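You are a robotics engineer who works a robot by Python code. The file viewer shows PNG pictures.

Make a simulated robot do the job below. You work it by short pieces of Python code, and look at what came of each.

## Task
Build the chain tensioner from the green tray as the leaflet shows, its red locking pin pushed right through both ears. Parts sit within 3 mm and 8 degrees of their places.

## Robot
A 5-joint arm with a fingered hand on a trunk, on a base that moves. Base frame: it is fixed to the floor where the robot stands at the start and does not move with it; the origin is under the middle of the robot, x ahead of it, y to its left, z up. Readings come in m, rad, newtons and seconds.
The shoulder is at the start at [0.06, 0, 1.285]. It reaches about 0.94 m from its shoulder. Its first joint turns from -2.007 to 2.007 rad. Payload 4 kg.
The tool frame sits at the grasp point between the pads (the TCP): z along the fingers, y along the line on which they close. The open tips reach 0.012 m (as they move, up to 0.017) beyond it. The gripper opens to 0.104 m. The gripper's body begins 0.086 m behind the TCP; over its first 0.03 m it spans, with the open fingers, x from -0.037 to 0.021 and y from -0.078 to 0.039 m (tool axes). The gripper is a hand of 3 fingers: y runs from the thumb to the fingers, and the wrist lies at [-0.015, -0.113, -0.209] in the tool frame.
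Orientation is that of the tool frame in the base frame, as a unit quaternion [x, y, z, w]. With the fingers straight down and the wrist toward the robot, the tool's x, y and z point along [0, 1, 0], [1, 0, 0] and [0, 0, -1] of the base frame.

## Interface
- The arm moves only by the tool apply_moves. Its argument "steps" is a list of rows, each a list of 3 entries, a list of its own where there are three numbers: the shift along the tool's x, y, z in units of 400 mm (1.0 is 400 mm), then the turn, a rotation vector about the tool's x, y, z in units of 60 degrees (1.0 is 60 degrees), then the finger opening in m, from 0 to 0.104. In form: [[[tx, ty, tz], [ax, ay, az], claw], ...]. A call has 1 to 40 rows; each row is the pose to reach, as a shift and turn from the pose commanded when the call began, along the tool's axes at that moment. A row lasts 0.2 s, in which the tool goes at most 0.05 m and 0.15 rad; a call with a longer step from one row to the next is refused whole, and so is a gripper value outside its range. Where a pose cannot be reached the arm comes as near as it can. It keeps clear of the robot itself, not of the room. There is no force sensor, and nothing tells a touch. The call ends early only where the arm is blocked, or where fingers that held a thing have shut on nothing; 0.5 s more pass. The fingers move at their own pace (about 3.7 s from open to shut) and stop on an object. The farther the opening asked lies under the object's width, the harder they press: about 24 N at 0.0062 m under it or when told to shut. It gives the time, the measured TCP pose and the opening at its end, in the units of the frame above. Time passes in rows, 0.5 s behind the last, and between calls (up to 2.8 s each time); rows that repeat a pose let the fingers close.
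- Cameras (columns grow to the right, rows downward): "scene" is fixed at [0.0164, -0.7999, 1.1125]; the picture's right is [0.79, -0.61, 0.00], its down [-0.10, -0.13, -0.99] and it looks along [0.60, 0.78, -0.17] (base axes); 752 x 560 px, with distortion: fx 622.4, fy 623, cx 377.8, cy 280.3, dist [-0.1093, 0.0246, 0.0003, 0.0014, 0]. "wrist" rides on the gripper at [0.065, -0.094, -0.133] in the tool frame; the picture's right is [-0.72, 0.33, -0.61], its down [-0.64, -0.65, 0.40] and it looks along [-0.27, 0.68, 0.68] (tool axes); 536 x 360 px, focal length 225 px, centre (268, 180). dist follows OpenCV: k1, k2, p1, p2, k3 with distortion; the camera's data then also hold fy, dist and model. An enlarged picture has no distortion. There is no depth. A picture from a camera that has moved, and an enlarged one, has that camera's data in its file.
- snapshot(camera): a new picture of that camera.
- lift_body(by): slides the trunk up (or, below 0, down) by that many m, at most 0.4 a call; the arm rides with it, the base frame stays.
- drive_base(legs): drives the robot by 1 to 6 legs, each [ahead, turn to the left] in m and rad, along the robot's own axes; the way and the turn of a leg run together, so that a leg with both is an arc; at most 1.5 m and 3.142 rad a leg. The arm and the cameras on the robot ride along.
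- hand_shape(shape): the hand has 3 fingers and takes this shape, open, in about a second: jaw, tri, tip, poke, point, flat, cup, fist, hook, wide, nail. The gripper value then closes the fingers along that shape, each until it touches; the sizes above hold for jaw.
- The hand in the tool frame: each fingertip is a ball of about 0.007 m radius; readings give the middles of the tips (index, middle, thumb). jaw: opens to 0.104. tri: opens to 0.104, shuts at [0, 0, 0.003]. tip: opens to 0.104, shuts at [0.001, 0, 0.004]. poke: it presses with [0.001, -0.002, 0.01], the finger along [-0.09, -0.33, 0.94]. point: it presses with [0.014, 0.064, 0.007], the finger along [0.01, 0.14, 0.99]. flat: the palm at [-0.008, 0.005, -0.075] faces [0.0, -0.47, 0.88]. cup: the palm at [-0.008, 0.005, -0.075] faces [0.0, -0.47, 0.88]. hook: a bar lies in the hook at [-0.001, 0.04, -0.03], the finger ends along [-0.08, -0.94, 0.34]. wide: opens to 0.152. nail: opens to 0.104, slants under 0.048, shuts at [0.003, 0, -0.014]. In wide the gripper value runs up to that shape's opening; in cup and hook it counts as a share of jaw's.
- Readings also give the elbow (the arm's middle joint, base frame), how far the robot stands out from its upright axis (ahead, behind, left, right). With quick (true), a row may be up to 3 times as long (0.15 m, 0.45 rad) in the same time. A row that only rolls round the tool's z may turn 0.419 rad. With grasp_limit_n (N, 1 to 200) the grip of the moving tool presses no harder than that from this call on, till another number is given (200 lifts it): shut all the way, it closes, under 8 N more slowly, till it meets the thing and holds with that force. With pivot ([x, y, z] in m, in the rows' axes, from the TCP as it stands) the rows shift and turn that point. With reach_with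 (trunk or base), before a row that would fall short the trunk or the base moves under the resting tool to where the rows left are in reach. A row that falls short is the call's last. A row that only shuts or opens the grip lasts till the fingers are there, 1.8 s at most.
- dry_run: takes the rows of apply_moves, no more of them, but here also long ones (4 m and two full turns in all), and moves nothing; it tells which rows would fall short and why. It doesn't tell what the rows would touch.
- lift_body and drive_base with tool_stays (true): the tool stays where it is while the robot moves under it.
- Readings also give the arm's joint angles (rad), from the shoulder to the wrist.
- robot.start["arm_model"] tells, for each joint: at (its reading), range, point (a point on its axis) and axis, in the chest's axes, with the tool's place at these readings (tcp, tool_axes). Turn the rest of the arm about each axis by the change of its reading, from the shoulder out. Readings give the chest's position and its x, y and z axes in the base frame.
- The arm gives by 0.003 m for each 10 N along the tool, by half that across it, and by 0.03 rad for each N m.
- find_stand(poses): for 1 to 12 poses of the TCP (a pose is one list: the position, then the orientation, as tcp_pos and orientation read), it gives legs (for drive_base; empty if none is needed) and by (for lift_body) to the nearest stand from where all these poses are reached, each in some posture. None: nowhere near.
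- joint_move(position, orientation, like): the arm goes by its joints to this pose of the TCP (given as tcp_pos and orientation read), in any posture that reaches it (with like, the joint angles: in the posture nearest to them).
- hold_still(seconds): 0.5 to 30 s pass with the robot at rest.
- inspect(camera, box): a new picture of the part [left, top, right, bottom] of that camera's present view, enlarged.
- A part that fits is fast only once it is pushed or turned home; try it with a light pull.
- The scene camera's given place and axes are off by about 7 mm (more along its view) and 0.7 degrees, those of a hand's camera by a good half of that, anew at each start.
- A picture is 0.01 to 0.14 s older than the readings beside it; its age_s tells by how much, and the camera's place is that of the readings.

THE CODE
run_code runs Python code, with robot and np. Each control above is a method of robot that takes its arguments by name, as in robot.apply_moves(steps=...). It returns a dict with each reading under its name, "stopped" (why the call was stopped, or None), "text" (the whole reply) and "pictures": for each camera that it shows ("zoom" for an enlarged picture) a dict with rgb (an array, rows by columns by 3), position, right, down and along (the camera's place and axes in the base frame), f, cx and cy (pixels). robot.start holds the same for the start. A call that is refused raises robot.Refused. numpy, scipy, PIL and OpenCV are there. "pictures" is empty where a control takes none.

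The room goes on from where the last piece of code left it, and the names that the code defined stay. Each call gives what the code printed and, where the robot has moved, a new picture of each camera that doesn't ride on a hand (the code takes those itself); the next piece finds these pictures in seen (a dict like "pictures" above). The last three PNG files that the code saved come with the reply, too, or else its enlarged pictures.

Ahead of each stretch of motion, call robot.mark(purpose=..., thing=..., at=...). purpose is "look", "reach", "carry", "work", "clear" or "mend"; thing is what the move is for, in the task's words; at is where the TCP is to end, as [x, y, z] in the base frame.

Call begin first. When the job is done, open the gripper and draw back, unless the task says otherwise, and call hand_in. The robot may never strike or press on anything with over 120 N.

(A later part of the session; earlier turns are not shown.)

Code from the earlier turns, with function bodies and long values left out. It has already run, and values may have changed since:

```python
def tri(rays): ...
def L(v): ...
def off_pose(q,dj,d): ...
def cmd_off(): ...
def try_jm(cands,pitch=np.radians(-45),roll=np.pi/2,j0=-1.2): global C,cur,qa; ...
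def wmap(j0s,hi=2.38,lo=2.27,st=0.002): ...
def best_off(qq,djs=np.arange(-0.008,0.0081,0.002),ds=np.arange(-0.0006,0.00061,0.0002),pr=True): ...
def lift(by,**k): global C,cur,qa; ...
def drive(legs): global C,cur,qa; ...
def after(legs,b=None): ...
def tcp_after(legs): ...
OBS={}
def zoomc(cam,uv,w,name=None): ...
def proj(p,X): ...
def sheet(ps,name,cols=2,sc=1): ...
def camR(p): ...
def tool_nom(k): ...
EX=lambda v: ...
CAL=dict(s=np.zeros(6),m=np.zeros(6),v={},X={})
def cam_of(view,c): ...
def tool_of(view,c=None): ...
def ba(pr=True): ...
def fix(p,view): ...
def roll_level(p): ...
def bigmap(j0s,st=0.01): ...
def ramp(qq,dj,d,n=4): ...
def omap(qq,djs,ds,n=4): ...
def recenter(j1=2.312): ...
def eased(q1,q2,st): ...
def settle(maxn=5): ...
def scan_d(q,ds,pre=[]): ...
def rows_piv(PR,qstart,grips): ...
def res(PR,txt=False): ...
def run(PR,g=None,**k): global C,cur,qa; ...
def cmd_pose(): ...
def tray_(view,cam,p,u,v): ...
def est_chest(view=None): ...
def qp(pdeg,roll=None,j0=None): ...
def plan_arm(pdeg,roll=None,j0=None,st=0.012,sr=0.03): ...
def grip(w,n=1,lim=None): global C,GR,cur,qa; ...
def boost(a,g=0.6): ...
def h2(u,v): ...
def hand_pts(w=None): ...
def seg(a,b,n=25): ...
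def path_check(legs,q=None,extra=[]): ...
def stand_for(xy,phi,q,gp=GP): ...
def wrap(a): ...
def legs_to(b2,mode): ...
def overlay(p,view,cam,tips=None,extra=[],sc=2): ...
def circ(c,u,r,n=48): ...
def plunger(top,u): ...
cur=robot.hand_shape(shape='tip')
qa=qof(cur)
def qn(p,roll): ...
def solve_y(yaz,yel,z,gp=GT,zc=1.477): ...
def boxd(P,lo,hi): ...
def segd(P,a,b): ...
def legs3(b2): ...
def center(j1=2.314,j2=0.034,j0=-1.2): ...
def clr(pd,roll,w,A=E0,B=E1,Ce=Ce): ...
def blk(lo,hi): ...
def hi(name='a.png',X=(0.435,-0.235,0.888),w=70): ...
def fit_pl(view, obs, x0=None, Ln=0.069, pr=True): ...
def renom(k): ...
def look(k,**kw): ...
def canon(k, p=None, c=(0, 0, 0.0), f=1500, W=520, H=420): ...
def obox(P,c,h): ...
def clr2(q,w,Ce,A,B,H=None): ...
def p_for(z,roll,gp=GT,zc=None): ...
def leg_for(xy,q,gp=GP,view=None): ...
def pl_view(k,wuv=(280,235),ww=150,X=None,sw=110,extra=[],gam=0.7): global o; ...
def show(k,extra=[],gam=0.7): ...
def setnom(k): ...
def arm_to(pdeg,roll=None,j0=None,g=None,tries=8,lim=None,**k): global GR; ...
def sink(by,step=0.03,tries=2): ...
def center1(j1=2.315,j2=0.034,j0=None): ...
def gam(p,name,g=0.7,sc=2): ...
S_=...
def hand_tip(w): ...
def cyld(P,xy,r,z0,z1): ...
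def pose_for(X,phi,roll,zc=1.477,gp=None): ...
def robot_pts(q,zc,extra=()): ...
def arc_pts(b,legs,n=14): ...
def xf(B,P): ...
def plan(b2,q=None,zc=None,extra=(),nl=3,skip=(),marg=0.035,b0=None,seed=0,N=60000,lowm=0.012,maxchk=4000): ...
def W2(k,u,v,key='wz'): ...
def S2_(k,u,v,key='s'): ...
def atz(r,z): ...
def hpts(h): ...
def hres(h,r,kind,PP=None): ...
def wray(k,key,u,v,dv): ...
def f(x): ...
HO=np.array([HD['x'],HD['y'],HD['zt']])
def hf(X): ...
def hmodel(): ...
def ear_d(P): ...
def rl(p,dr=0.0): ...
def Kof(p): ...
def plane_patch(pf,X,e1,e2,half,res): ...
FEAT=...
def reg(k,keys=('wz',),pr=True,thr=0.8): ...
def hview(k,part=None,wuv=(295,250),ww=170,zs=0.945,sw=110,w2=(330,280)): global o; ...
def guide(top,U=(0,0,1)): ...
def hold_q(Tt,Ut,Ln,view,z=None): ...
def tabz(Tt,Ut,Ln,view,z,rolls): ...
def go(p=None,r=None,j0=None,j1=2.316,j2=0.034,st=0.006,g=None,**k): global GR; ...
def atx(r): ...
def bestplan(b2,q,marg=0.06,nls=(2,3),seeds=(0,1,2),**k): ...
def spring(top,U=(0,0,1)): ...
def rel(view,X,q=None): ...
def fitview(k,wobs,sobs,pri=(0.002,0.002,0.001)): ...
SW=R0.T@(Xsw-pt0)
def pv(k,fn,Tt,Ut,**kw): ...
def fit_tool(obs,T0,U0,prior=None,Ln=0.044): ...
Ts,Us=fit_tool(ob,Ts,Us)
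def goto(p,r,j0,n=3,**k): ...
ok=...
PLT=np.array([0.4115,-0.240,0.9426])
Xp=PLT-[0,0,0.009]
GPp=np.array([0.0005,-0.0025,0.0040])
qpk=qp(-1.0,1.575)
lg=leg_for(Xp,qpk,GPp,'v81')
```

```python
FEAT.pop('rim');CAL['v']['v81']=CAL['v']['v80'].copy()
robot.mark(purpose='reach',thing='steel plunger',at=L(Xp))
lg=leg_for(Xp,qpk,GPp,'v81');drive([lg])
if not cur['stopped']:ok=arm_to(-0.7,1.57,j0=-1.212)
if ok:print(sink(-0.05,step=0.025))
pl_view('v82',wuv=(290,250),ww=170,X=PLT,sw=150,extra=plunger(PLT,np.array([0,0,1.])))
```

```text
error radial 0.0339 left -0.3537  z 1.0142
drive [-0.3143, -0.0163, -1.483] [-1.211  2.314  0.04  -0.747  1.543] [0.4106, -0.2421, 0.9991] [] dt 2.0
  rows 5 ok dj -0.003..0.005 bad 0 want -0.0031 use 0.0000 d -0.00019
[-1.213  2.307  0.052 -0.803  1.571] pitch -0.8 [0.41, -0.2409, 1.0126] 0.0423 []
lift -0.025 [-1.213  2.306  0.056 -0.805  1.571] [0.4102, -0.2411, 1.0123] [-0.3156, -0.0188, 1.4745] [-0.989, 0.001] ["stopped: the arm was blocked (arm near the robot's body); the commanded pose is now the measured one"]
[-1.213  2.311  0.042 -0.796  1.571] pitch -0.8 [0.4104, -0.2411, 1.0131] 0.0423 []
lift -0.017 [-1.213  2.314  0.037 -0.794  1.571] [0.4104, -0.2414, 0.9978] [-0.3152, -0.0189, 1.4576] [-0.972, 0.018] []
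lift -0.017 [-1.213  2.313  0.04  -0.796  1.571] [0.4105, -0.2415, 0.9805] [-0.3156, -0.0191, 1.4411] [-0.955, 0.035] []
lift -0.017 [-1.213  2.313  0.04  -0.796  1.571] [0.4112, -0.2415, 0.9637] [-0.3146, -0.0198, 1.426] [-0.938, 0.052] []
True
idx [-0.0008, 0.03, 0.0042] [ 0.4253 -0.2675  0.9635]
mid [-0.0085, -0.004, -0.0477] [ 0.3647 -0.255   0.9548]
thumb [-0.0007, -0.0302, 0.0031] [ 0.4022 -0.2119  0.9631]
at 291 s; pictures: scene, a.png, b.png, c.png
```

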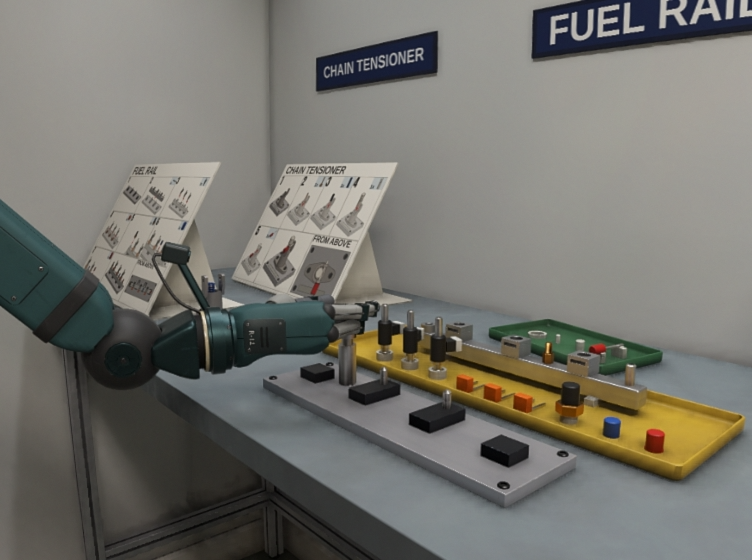

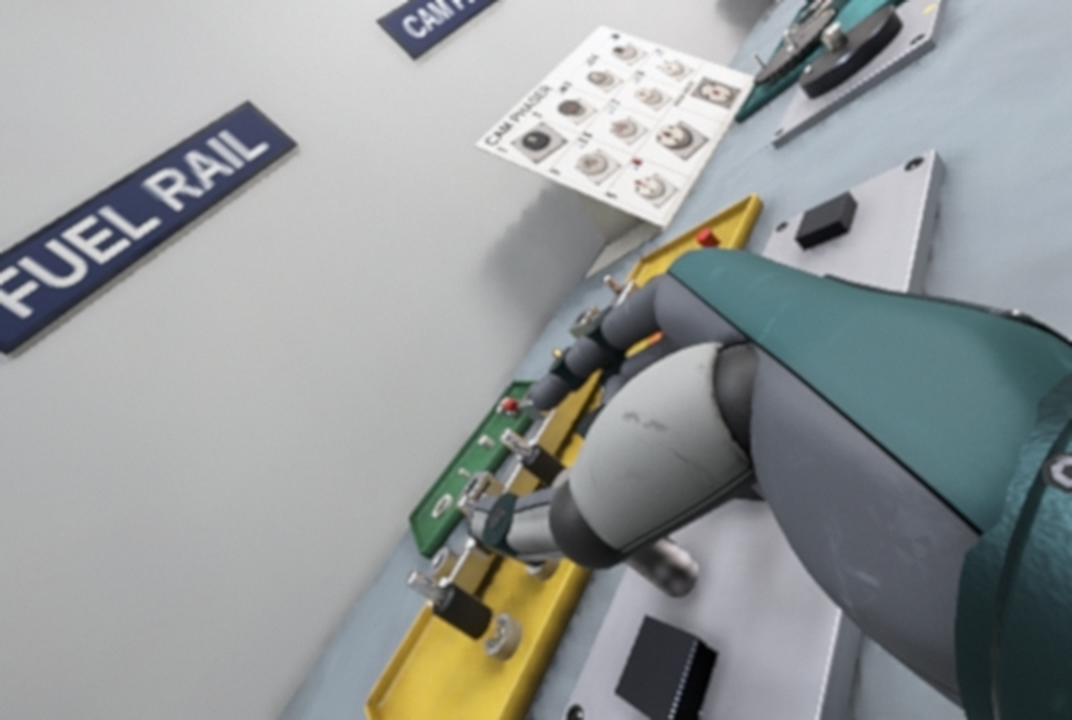

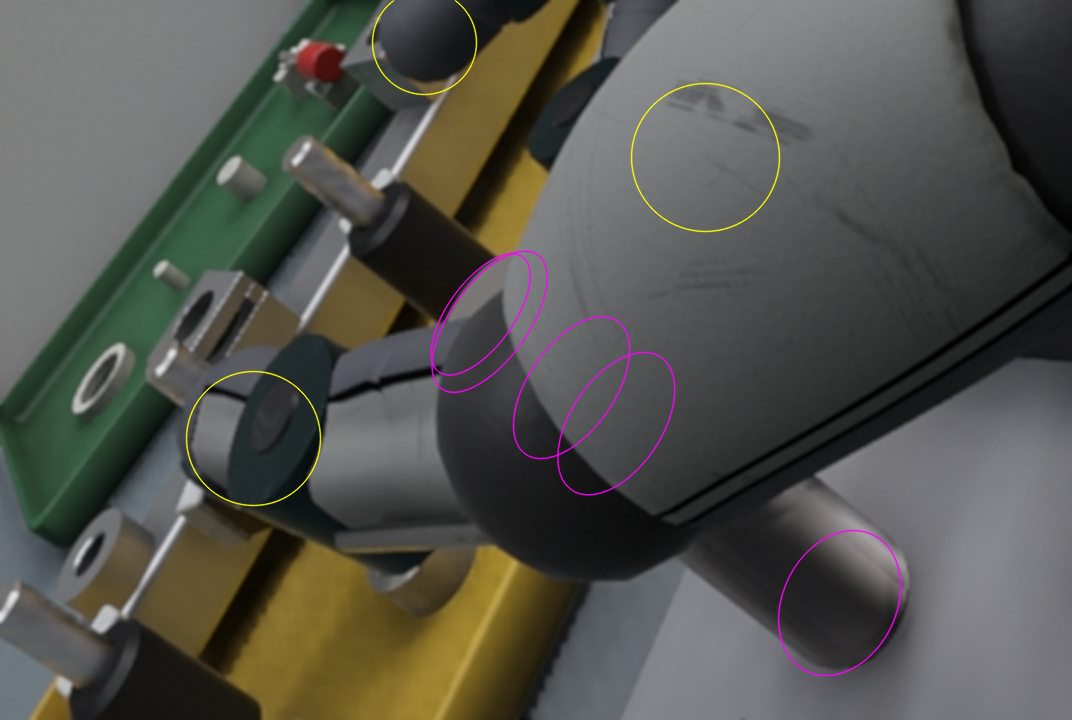

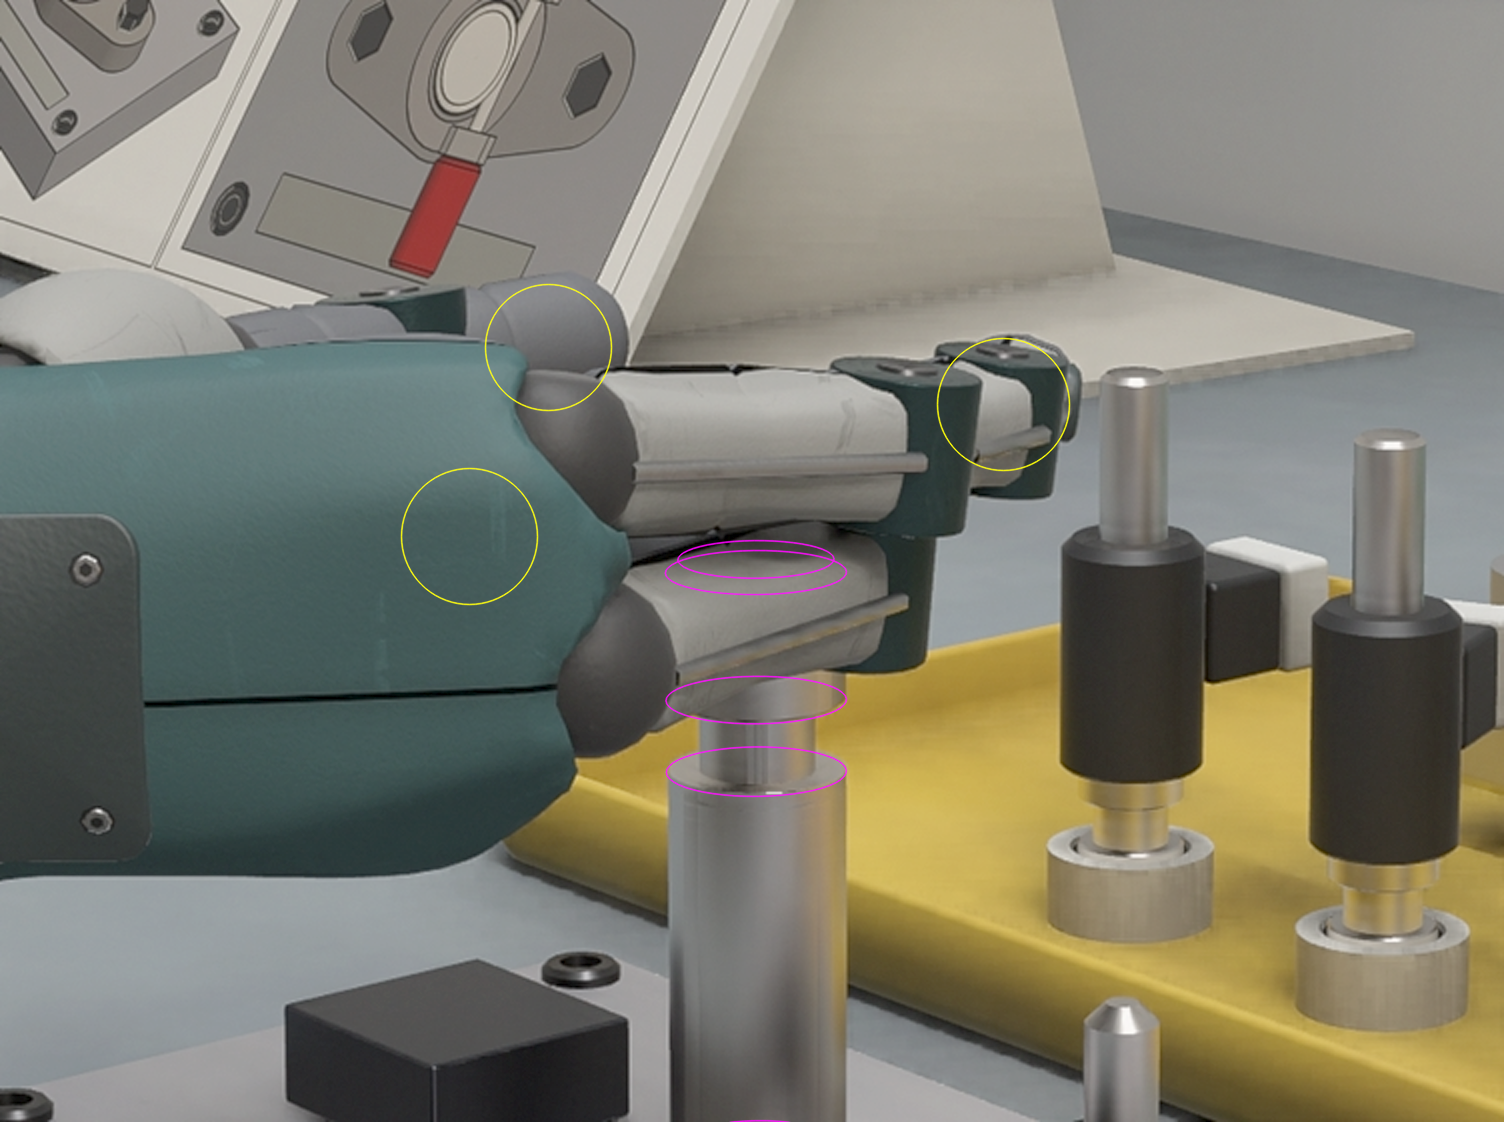

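```python
for k in OBS:
    r=OBS[k].get('r',{})
    if r.get('shape')=='tip' and k[0]=='v' and k[1:].isdigit() and int(k[1:])<50:print(k,r['fingertips'][0],r['fingertips'][2],r['gripper_width'])
print(sink(-0.029,step=0.016))
pl_view('v83',wuv=(290,245),ww=170,X=PLT-[0,0,0.02],sw=150,extra=plunger(PLT,np.array([0,0,1.])))
```

```text
Traceback (most recent call last):
  File "code227", line 3, in <module>
    if r.get('shape')=='tip' and k[0]=='v' and k[1:].isdigit() and int(k[1:])<50:print(k,r['fingertips'][0],r['fingertips'][2],r['gripper_width'])
       ^^^^^
AttributeError: 'NoneType' object has no attribute 'get'
at 291 s; pictures: none, as the robot has not moved
```

```python
for k in OBS:
    r=OBS[k].get('r') or {}
    if r.get('shape')=='tip' and k[0]=='v' and k[1:].isdigit() and int(k[1:])<50:print(k,r['fingertips'][0],r['fingertips'][2],r['gripper_width'])
print(sink(-0.029,step=0.016))
pl_view('v83',wuv=(290,245),ww=170,X=PLT-[0,0,0.02],sw=150,extra=plunger(PLT,np.array([0,0,1.])))
```

```text
v13 [0.0009, 0.0553, 0.0036] [-0.0014, -0.0572, 0.0018] 0.0953
v14 [-0.0005, 0.0581, 0.0029] [0.0, -0.0603, 0.0018] 0.1029
v15 [-0.0009, 0.0363, 0.0039] [-0.0002, -0.037, 0.0026] 0.0585
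v16 [-0.0009, 0.0363, 0.0039] [-0.0002, -0.037, 0.0026] 0.0585
v17 [-0.0009, 0.0363, 0.0039] [-0.0002, -0.037, 0.0026] 0.0585
v18 [-0.0009, 0.0363, 0.0039] [0.0014, -0.0361, 0.003] 0.0575
v19 [-0.0002, 0.0271, 0.0038] [-0.0002, -0.03, 0.0042] 0.0421
v20 [-0.0003, 0.0212, 0.004] [-0.0002, -0.0224, 0.0031] 0.0246
v21 [-0.0003, 0.0212, 0.004] [0.0, -0.0211, 0.0031] 0.0241
v22 [0.0, 0.0189, 0.0036] [-0.0003, -0.0209, 0.0032] 0.0212
v23 [0.0003, 0.0132, 0.0044] [0.0, -0.0168, 0.0019] 0.015
v24 [0.0003, 0.0132, 0.0044] [0.0, -0.0168, 0.0019] 0.0151
v25 [0.0018, 0.0035, 0.0039] [0.001, -0.0077, 0.0028] 0.0
v26 [0.0002, 0.0245, 0.0035] [0.0001, -0.0254, 0.0031] 0.0377
v27 [0.0014, 0.0233, 0.0039] [0.0004, -0.0238, 0.0034] 0.0335
v28 [-0.0004, 0.0204, 0.004] [-0.0002, -0.0201, 0.0024] 0.0265
v29 [0.0006, 0.0136, 0.0036] [0.0002, -0.0157, 0.0034] 0.0162
v30 [0.0002, 0.0205, 0.004] [0.0002, -0.0208, 0.0026] 0.0246
v31 [0.0002, 0.0205, 0.004] [-0.001, -0.0189, 0.0022] 0.0256
v32 [0.0002, 0.0205, 0.004] [0.0008, -0.0217, 0.0037] 0.0254
v33 [-0.0008, 0.0141, 0.0044] [0.0015, -0.0172, 0.0023] 0.011
v34 [0.0013, 0.0143, 0.0057] [-0.0005, -0.0171, 0.003] 0.0105
v35 [0.0009, 0.0134, 0.0052] [-0.0005, -0.0171, 0.003] 0.0104
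v36 [0.0009, 0.0134, 0.0052] [-0.0005, -0.0171, 0.003] 0.0104
v37 [0.0001, 0.0125, 0.0052] [-0.0005, -0.0171, 0.003] 0.01
v38 [-0.0001, 0.013, 0.0041] [0.0008, -0.0167, 0.0023] 0.0122
v39 [0.0013, 0.0135, 0.004] [0.0008, -0.0167, 0.0023] 0.0122
v40 [0.0013, 0.0135, 0.004] [0.0008, -0.0167, 0.0023] 0.0122
v41 [0.0013, 0.0135, 0.004] [0.0008, -0.0167, 0.0023] 0.0122
v42 [0.0013, 0.0135, 0.004] [0.0008, -0.0167, 0.0023] 0.0123
v43 [-0.0003, 0.0222, 0.0032] [0.0005, -0.0234, 0.0044] 0.0266
v44 [-0.0001, 0.0312, 0.0034] [-0.0011, -0.0327, 0.0033] 0.0478
v45 [-0.0001, 0.0312, 0.0034] [-0.0011, -0.0327, 0.0033] 0.0478
v46 [-0.0001, 0.0312, 0.0034] [-0.0011, -0.0327, 0.0033] 0.0479
v47 [0.0003, 0.0216, 0.0038] [-0.0004, -0.0224, 0.003] 0.0282
v48 [0.0003, 0.0216, 0.0038] [-0.0004, -0.0224, 0.003] 0.0282
v49 [0.0004, 0.0084, 0.0041] [-0.0004, -0.0104, 0.0036] 0.0018
lift -0.0145 [-1.213  2.311  0.042 -0.796  1.571] [0.4117, -0.2406, 0.9481] [-0.3155, -0.0187, 1.4101] [-0.923, 0.067] []
lift -0.013999999999999999 [-1.213  2.313  0.038 -0.794  1.571] [0.4115, -0.241, 0.9348] [-0.3154, -0.0184, 1.3961] [-0.909, 0.081] []
True
idx [-0.0008, 0.03, 0.0042] [ 0.4252 -0.2672  0.9344]
mid [-0.0085, -0.004, -0.0477] [ 0.3646 -0.2546  0.9258]
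thumb [-0.0007, -0.0302, 0.0031] [ 0.4021 -0.2116  0.934 ]
at 293 s; pictures: scene, a.png, b.png, c.png
```

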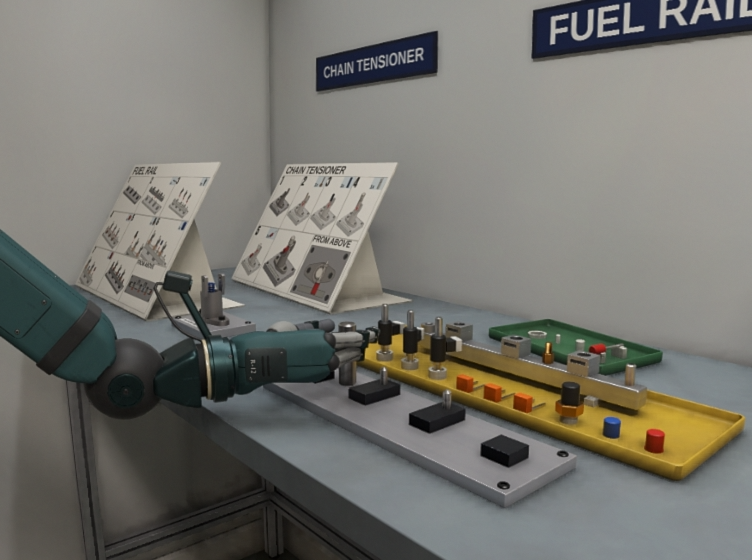

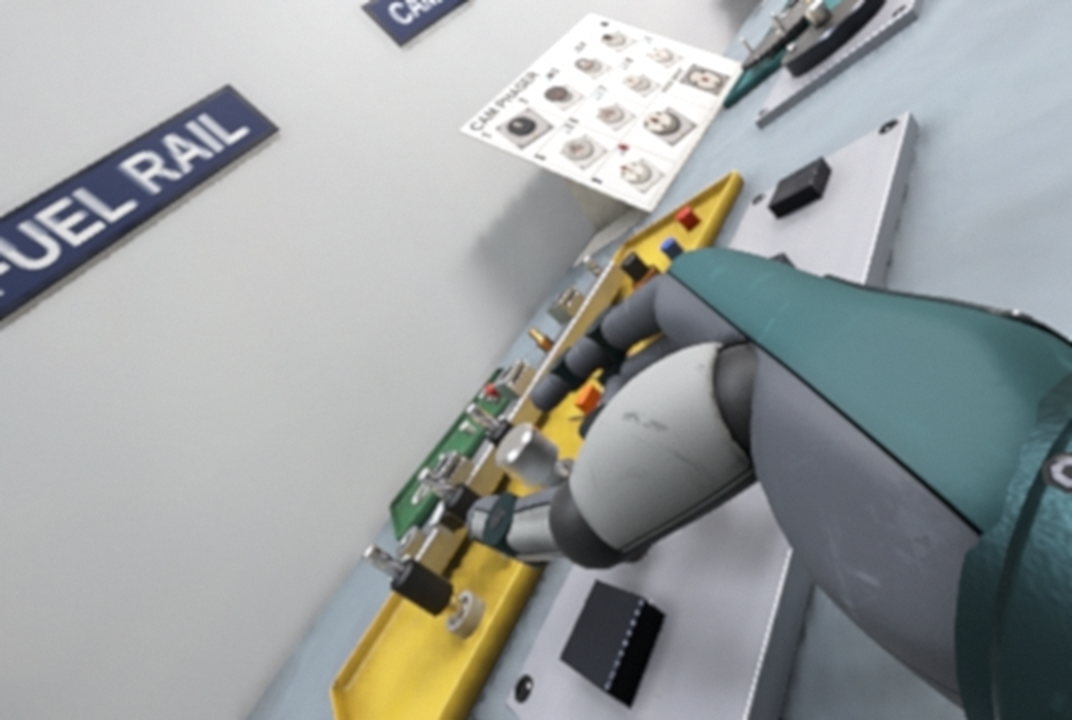

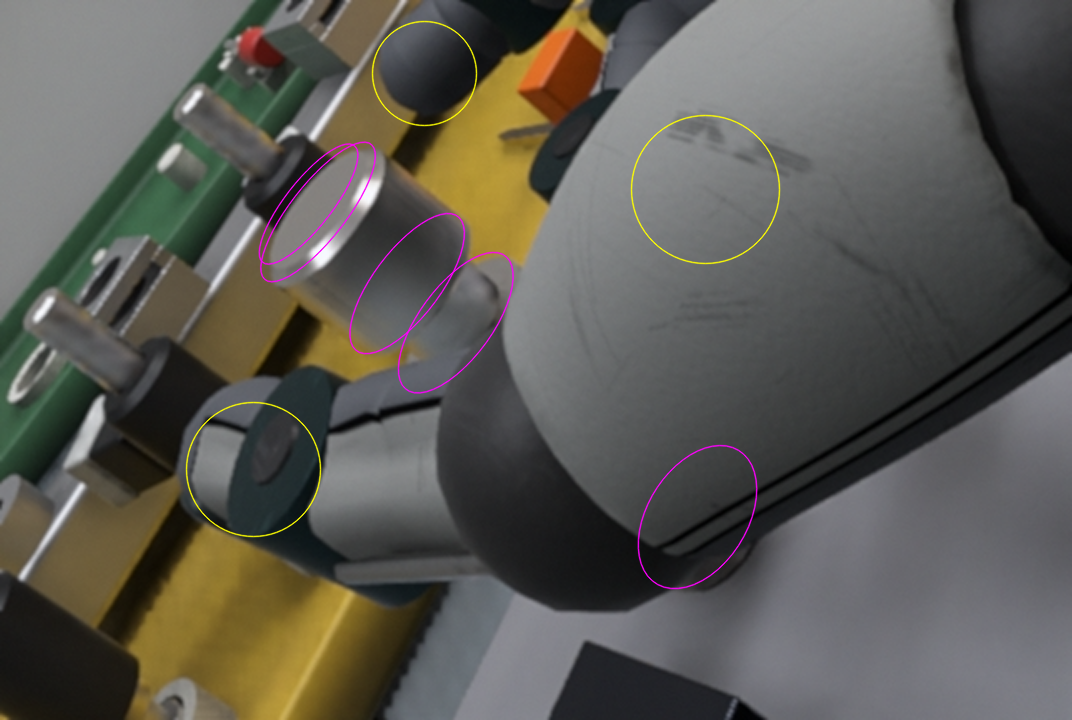

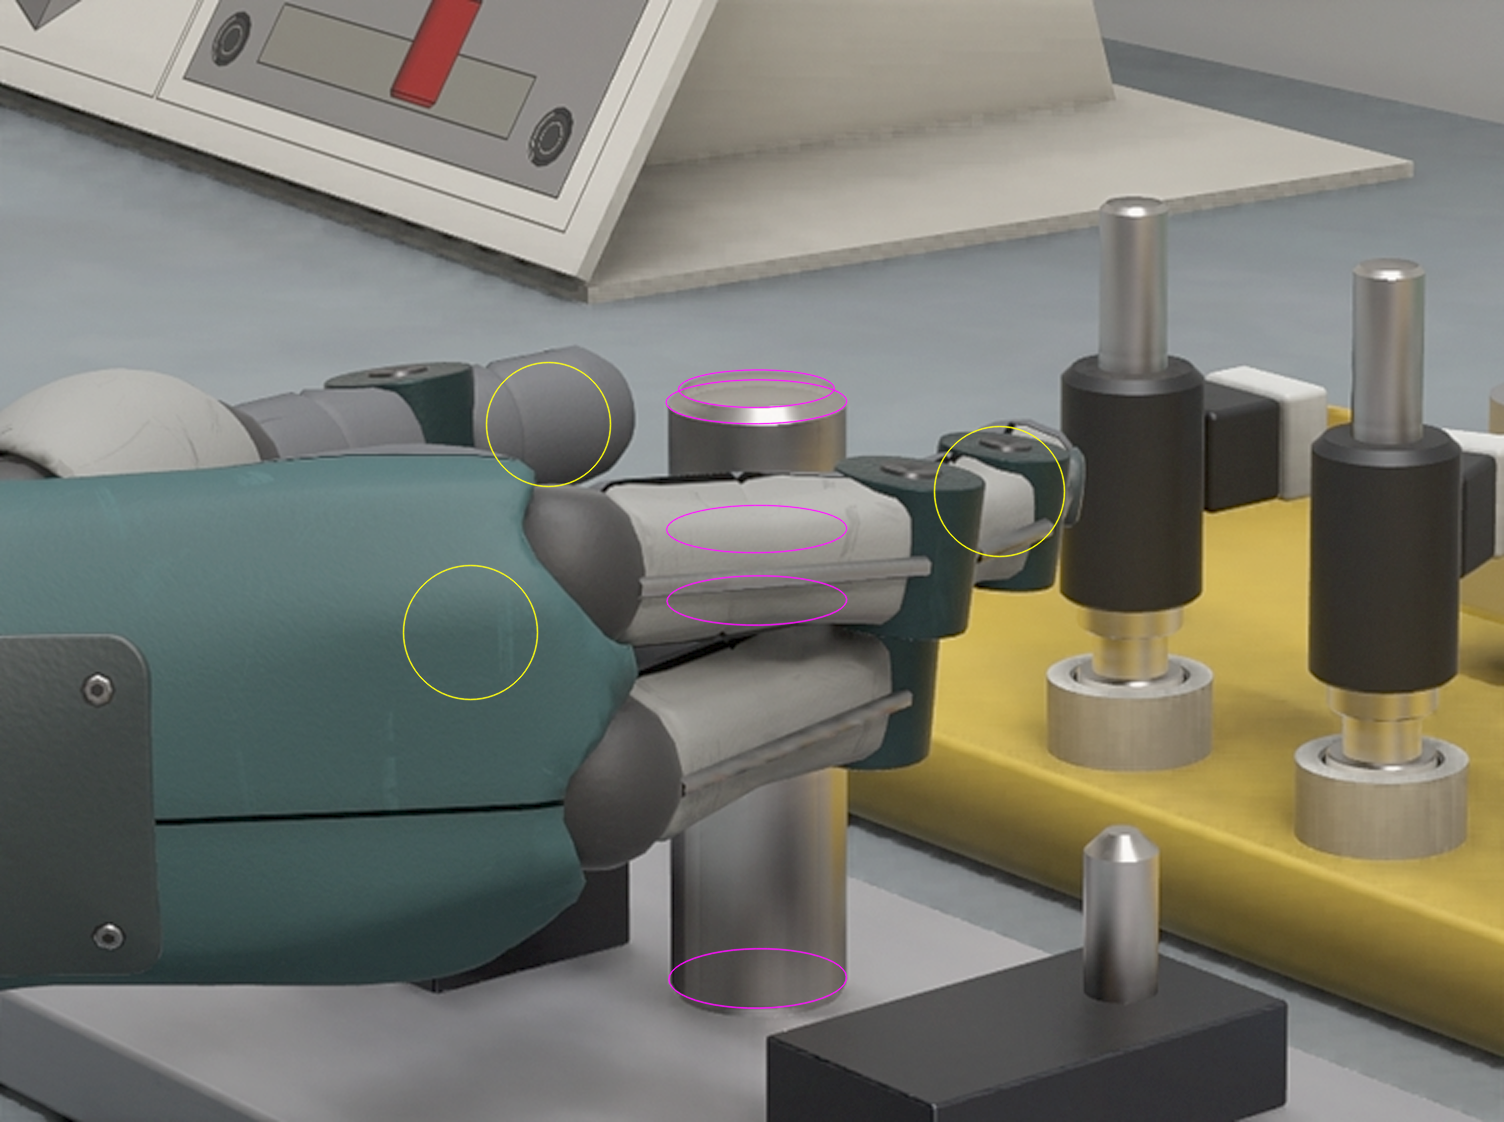

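```python
rs=[]
for k,u,v in [('v56',186,431),('v57',181,428),('v60',171,454),('v62',186,650),('v78',181,486),('v81',171,261),('v67',982,480),('v71',1024,347),('v73',67,458),('v54',72,403)]:
    oo,d=S2_(k,u,v);pt,Rt=tool_of(k);rs.append((Rt.T@(oo-pt),Rt.T@d/np.linalg.norm(d)))
print(SW,S_[0]);r_=tri(rs);print(r_);SW=np.array(r_[0] if isinstance(r_,tuple) else r_)
print([np.linalg.norm(np.cross(SW-a,b)).round(4) for a,b in rs])
fitview('v83',[(PLT,314,208)],[(SW,108,937)],pri=(0.003,0.003,0.001))
pt,Rt=tool_of('v83');print('top in tool',Rt.T@(PLT-pt),Rt[2])
GS=np.array([0.0005,-0.001,0.0033]);rel('v83',Xp)
```

```text
[-0.0214  0.0019 -0.1154] [-0.021   0.0013 -0.1154]
(array([-0.0215,  0.0021, -0.1155]), [np.float64(0.00035051118291381503), np.float64(0.00016950269201600765), np.float64(0.0001666852887593268), np.float64(0.0005166164531334621), np.float64(0.00022544232037690403), np.float64(0.0004319557447152053), np.float64(0.0001539567946425921), np.float64(0.00017401403749884843), np.float64(0.00028887784724810955), np.float64(0.0001921584021105485)])
[np.float64(0.0004), np.float64(0.0002), np.float64(0.0002), np.float64(0.0005), np.float64(0.0002), np.float64(0.0004), np.float64(0.0002), np.float64(0.0002), np.float64(0.0003), np.float64(0.0002)]
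dv [ 0.0003 -0.0001  0.0007] [ 0.05  0.21  0.01 -0.01  0.03  0.06]
top in tool [ 0.007  -0.0005  0.0012] [0.9999 0.0081 0.0122]
pinch [ 0.4133 -0.2388  0.9362] target is: along y 0.0005, ahead -0.0021 | radial -0.0014 left -0.0017 | dz -0.0026
at 293 s; pictures: none, as the robot has not moved
```

```python
go(-0.6,1.571,j0=-1.211,j1=2.318,j2=0.034,g=0.03)
pl_view('v84',wuv=(280,240),ww=140,X=PLT-[0,0,0.02],sw=150,extra=plunger(PLT,np.array([0,0,1.])))
pt,Rt=tool_of('v84');print('top in tool',Rt.T@(PLT-pt))
```

```text
[-1.211  2.314  0.04  -0.798  1.571] pitch -0.8 [0.4096, -0.2421, 0.9324] 0.0302 []
idx [0.0004, 0.0216, 0.0035] [ 0.4203 -0.2605  0.9345]
mid [-0.0085, -0.004, -0.0477] [ 0.3634 -0.2554  0.9247]
thumb [0.0006, -0.0223, 0.0032] [ 0.404  -0.2197  0.9343]
top in tool [ 0.0088 -0.0006  0.0029]
at 294 s; pictures: scene, a.png, b.png, c.png
```

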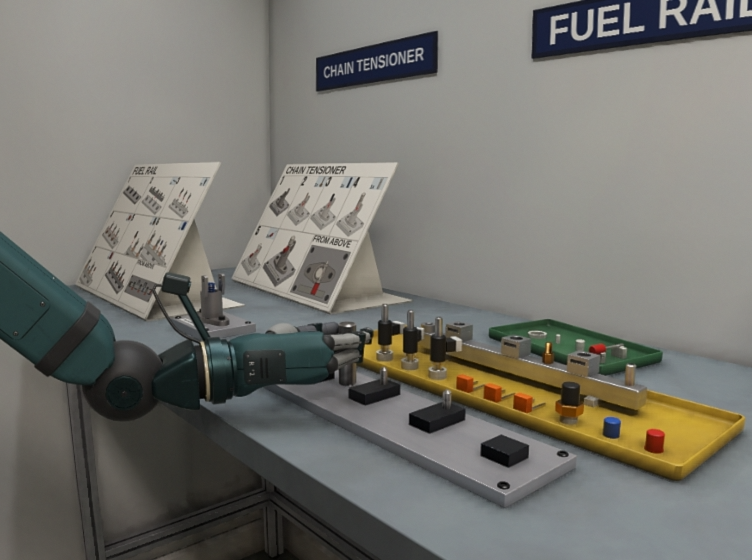

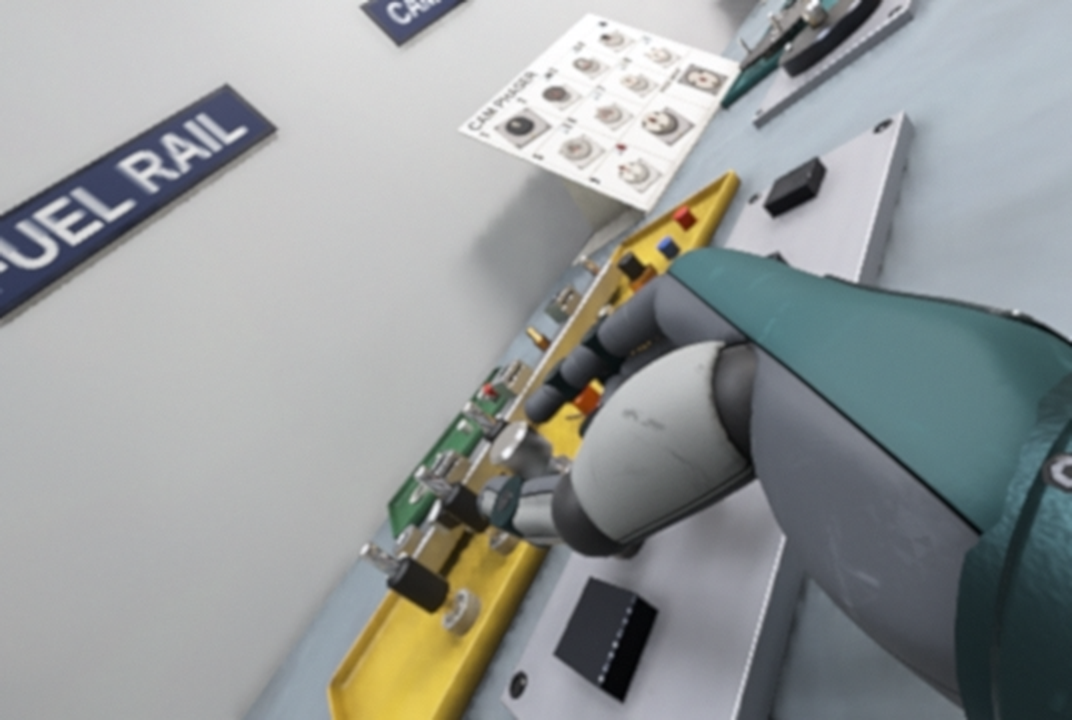

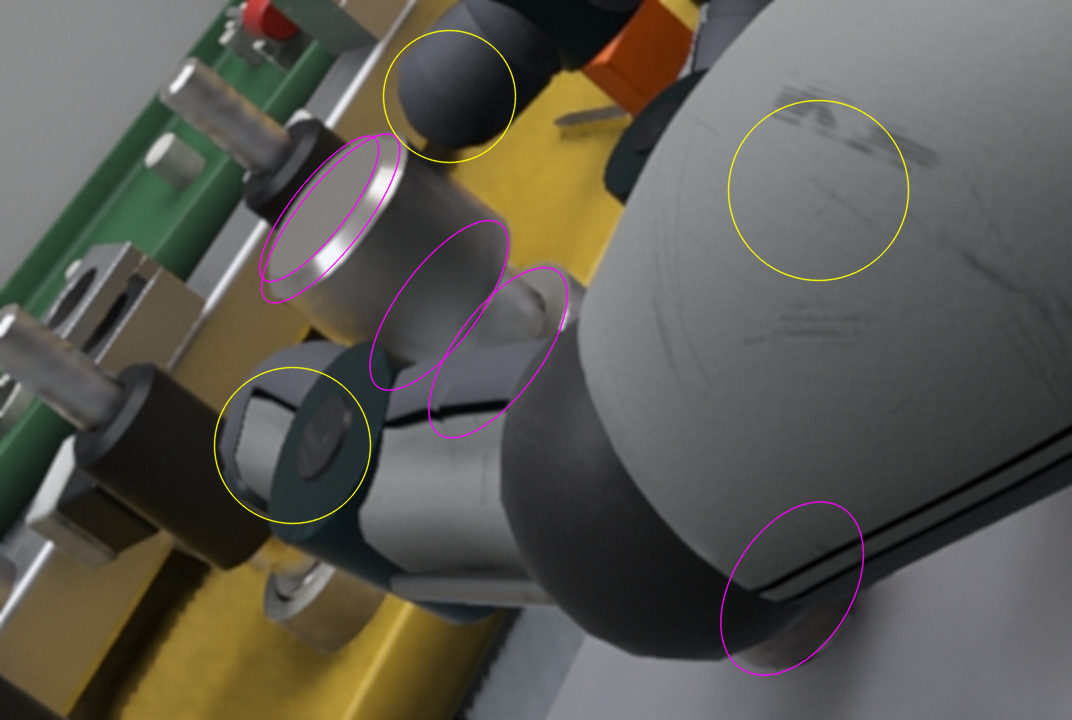

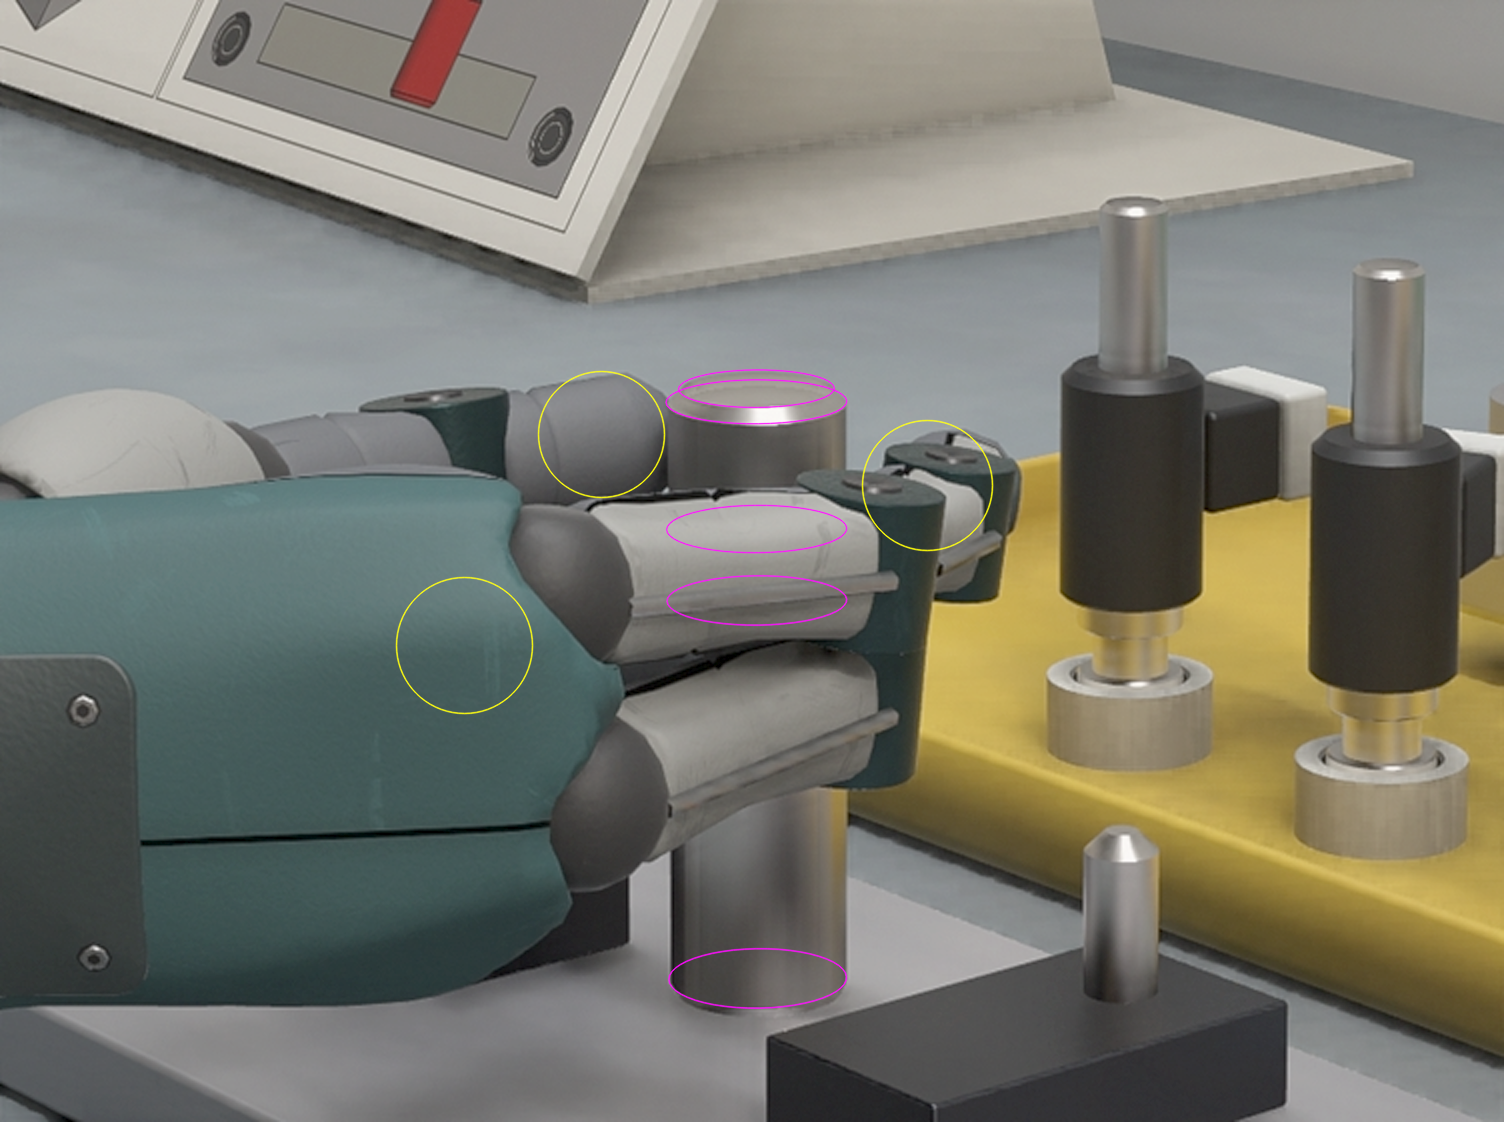

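```python
fitview('v84',[(PLT,323,209)],[(SW,94,958)],pri=(0.003,0.003,0.001))
pt,Rt=tool_of('v84');Tp=Rt.T@(PLT-pt);Up=Rt[2].copy();print('top in tool',Tp)
grip(0.0,1,lim=3)
pv('v85',plunger,Tp,Up,wuv=(280,240),ww=140,X=PLT-[0,0,0.02],sw=150)
sheet([canon('v84'),canon('v85')],'a.png')
```

```text
dv [-0.0002  0.0002  0.0004] [ 0.05  0.25 -0.03 -0.13  0.1   0.07]
top in tool [ 0.0084 -0.0004  0.003 ]
grip 0.0121 [[0.0013, 0.015, 0.0048], [-0.008, -0.0036, -0.0515], [-0.0001, -0.0161, 0.0027]] [-1.211  2.304  0.063 -0.81   1.571] [0.4107, -0.243, 0.9309] [] 295.2
idx [0.0013, 0.015, 0.0048] [ 0.4188 -0.2541  0.9333]
mid [-0.008, -0.0036, -0.0515] [ 0.3597 -0.2573  0.9232]
thumb [-0.0001, -0.0161, 0.0027] [ 0.4055 -0.2259  0.9317]
at 295 s; pictures: scene, b.png, c.png, a.png
```

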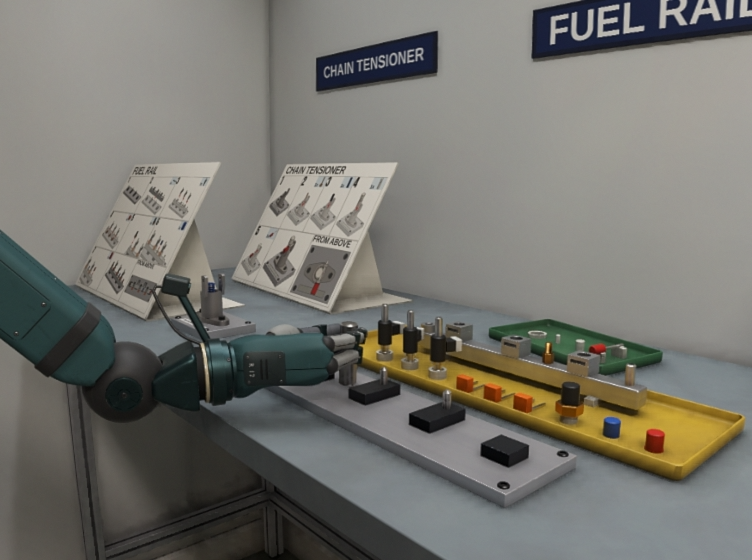

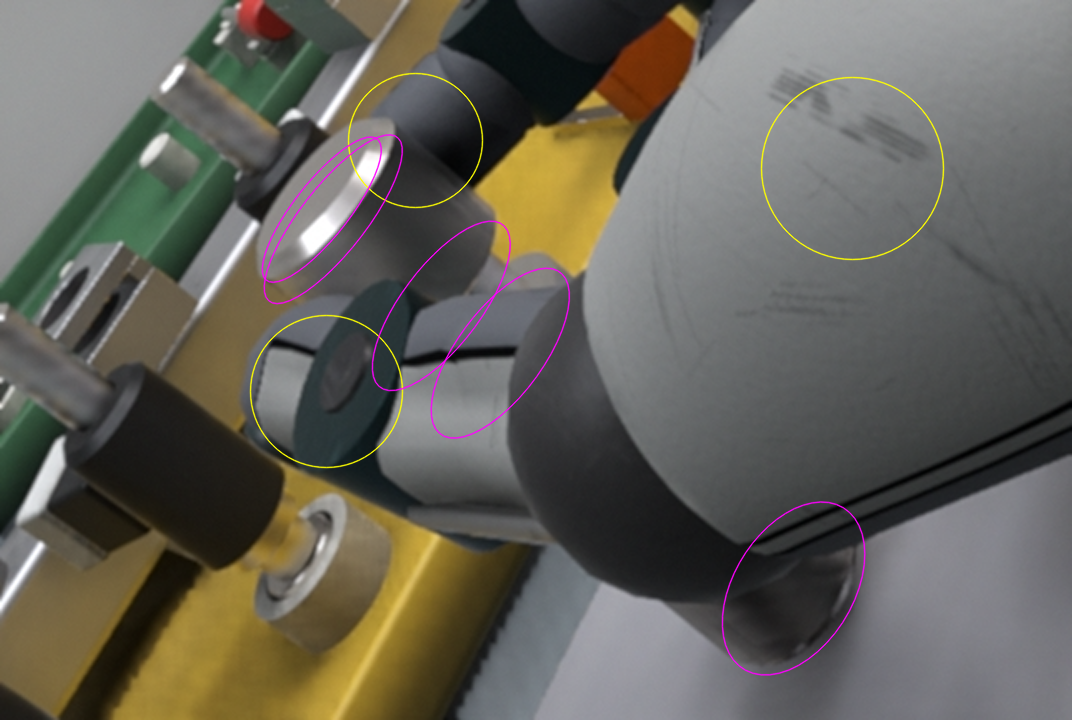

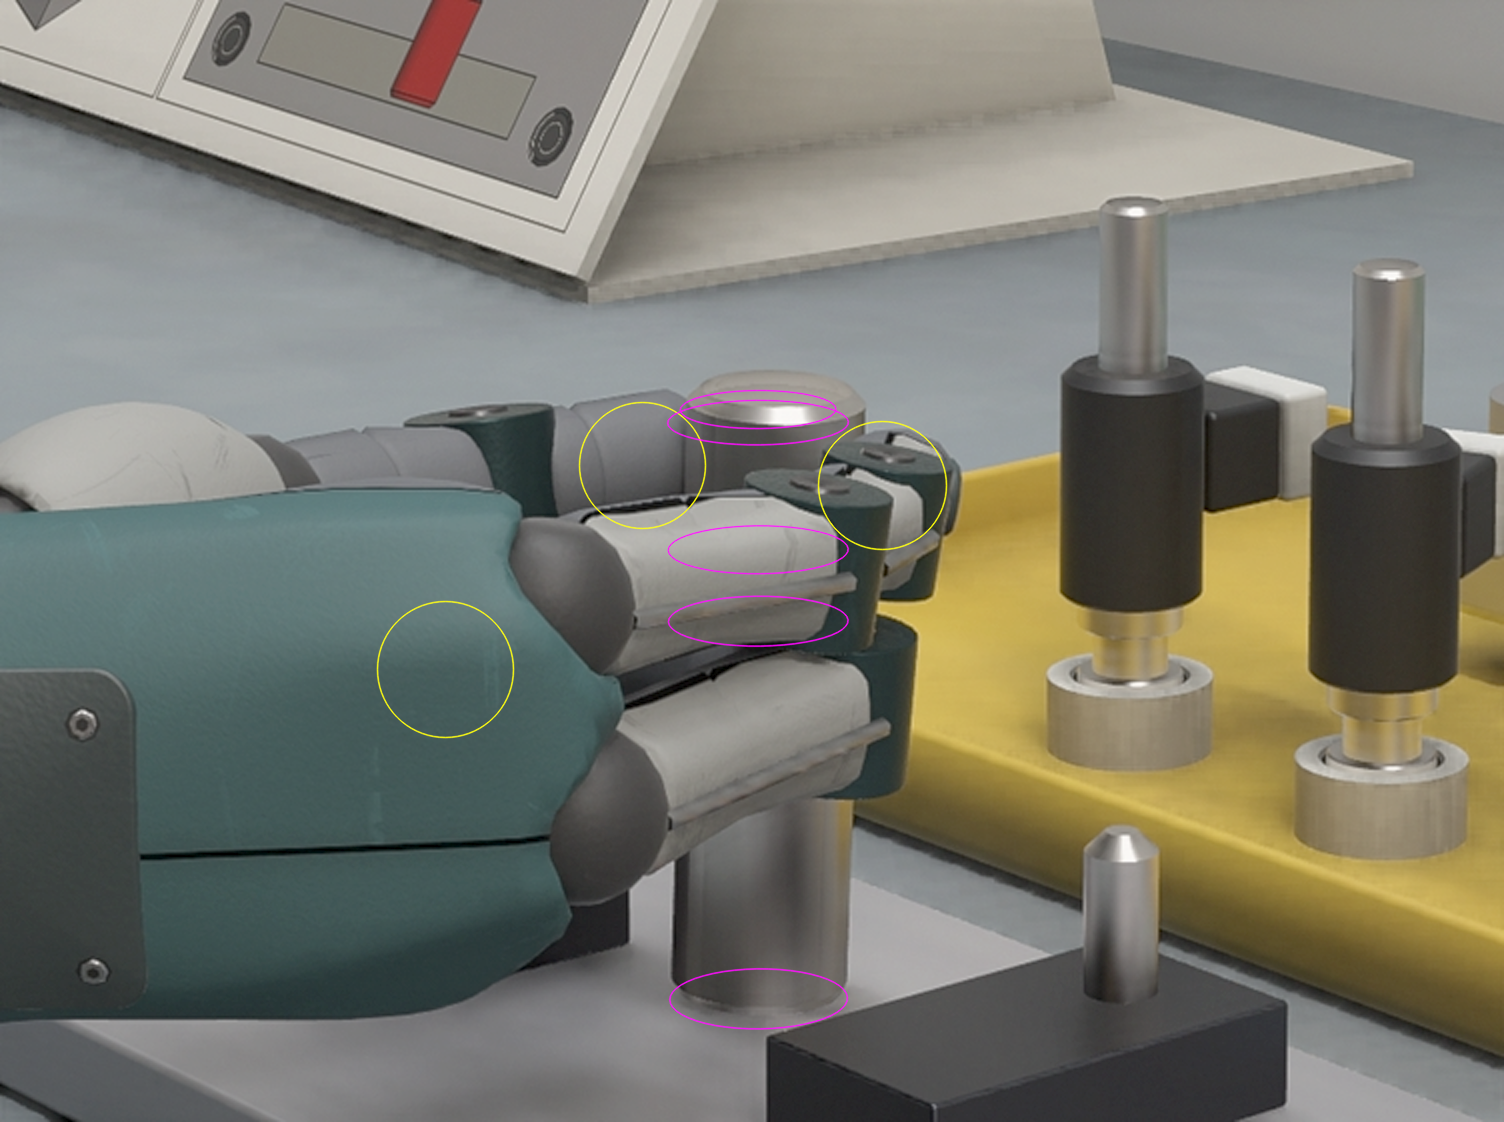

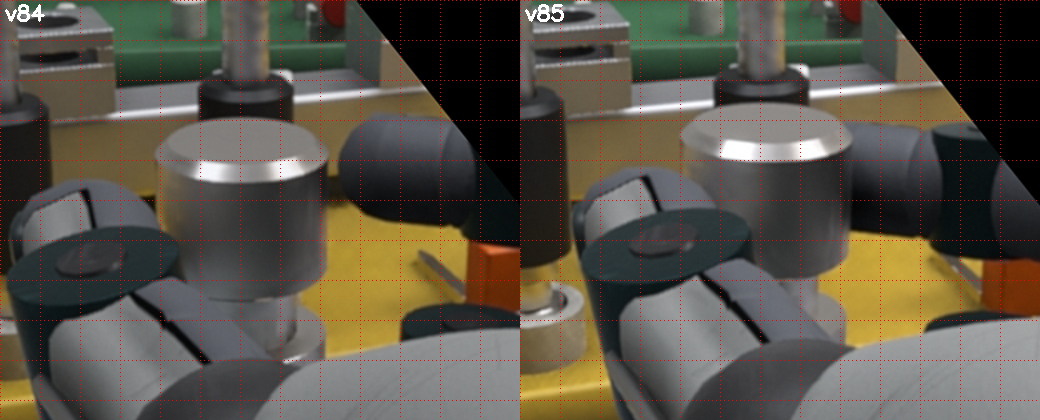

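```python
robot.mark(purpose='carry',thing='steel plunger',at=[0.398,0.123,0.955])
center1(2.3155,0.034)
lift(0.009)
pv('v86',plunger,Tp,Up,wuv=(280,240),ww=140,X=PLT-[0,0,0.02],sw=150)
sheet([canon('v85'),canon('v86')],'a.png')
```

```text
[-1.211  2.307  0.045 -0.796  1.571] pitch -0.8 [0.4113, -0.2436, 0.934] 0.0147 []
lift 0.009 [-1.211  2.313  0.04  -0.794  1.571] [0.4104, -0.2437, 0.9441] [-0.3147, -0.0193, 1.4057] [-0.918, 0.072] []
idx [0.0013, 0.015, 0.0048] [ 0.42   -0.2554  0.9449]
mid [-0.0081, -0.0048, -0.0534] [ 0.3587 -0.2582  0.9347]
thumb [0.0012, -0.0162, 0.0036] [ 0.4075 -0.2268  0.9445]
at 298 s; pictures: scene, b.png, c.png, a.png
```

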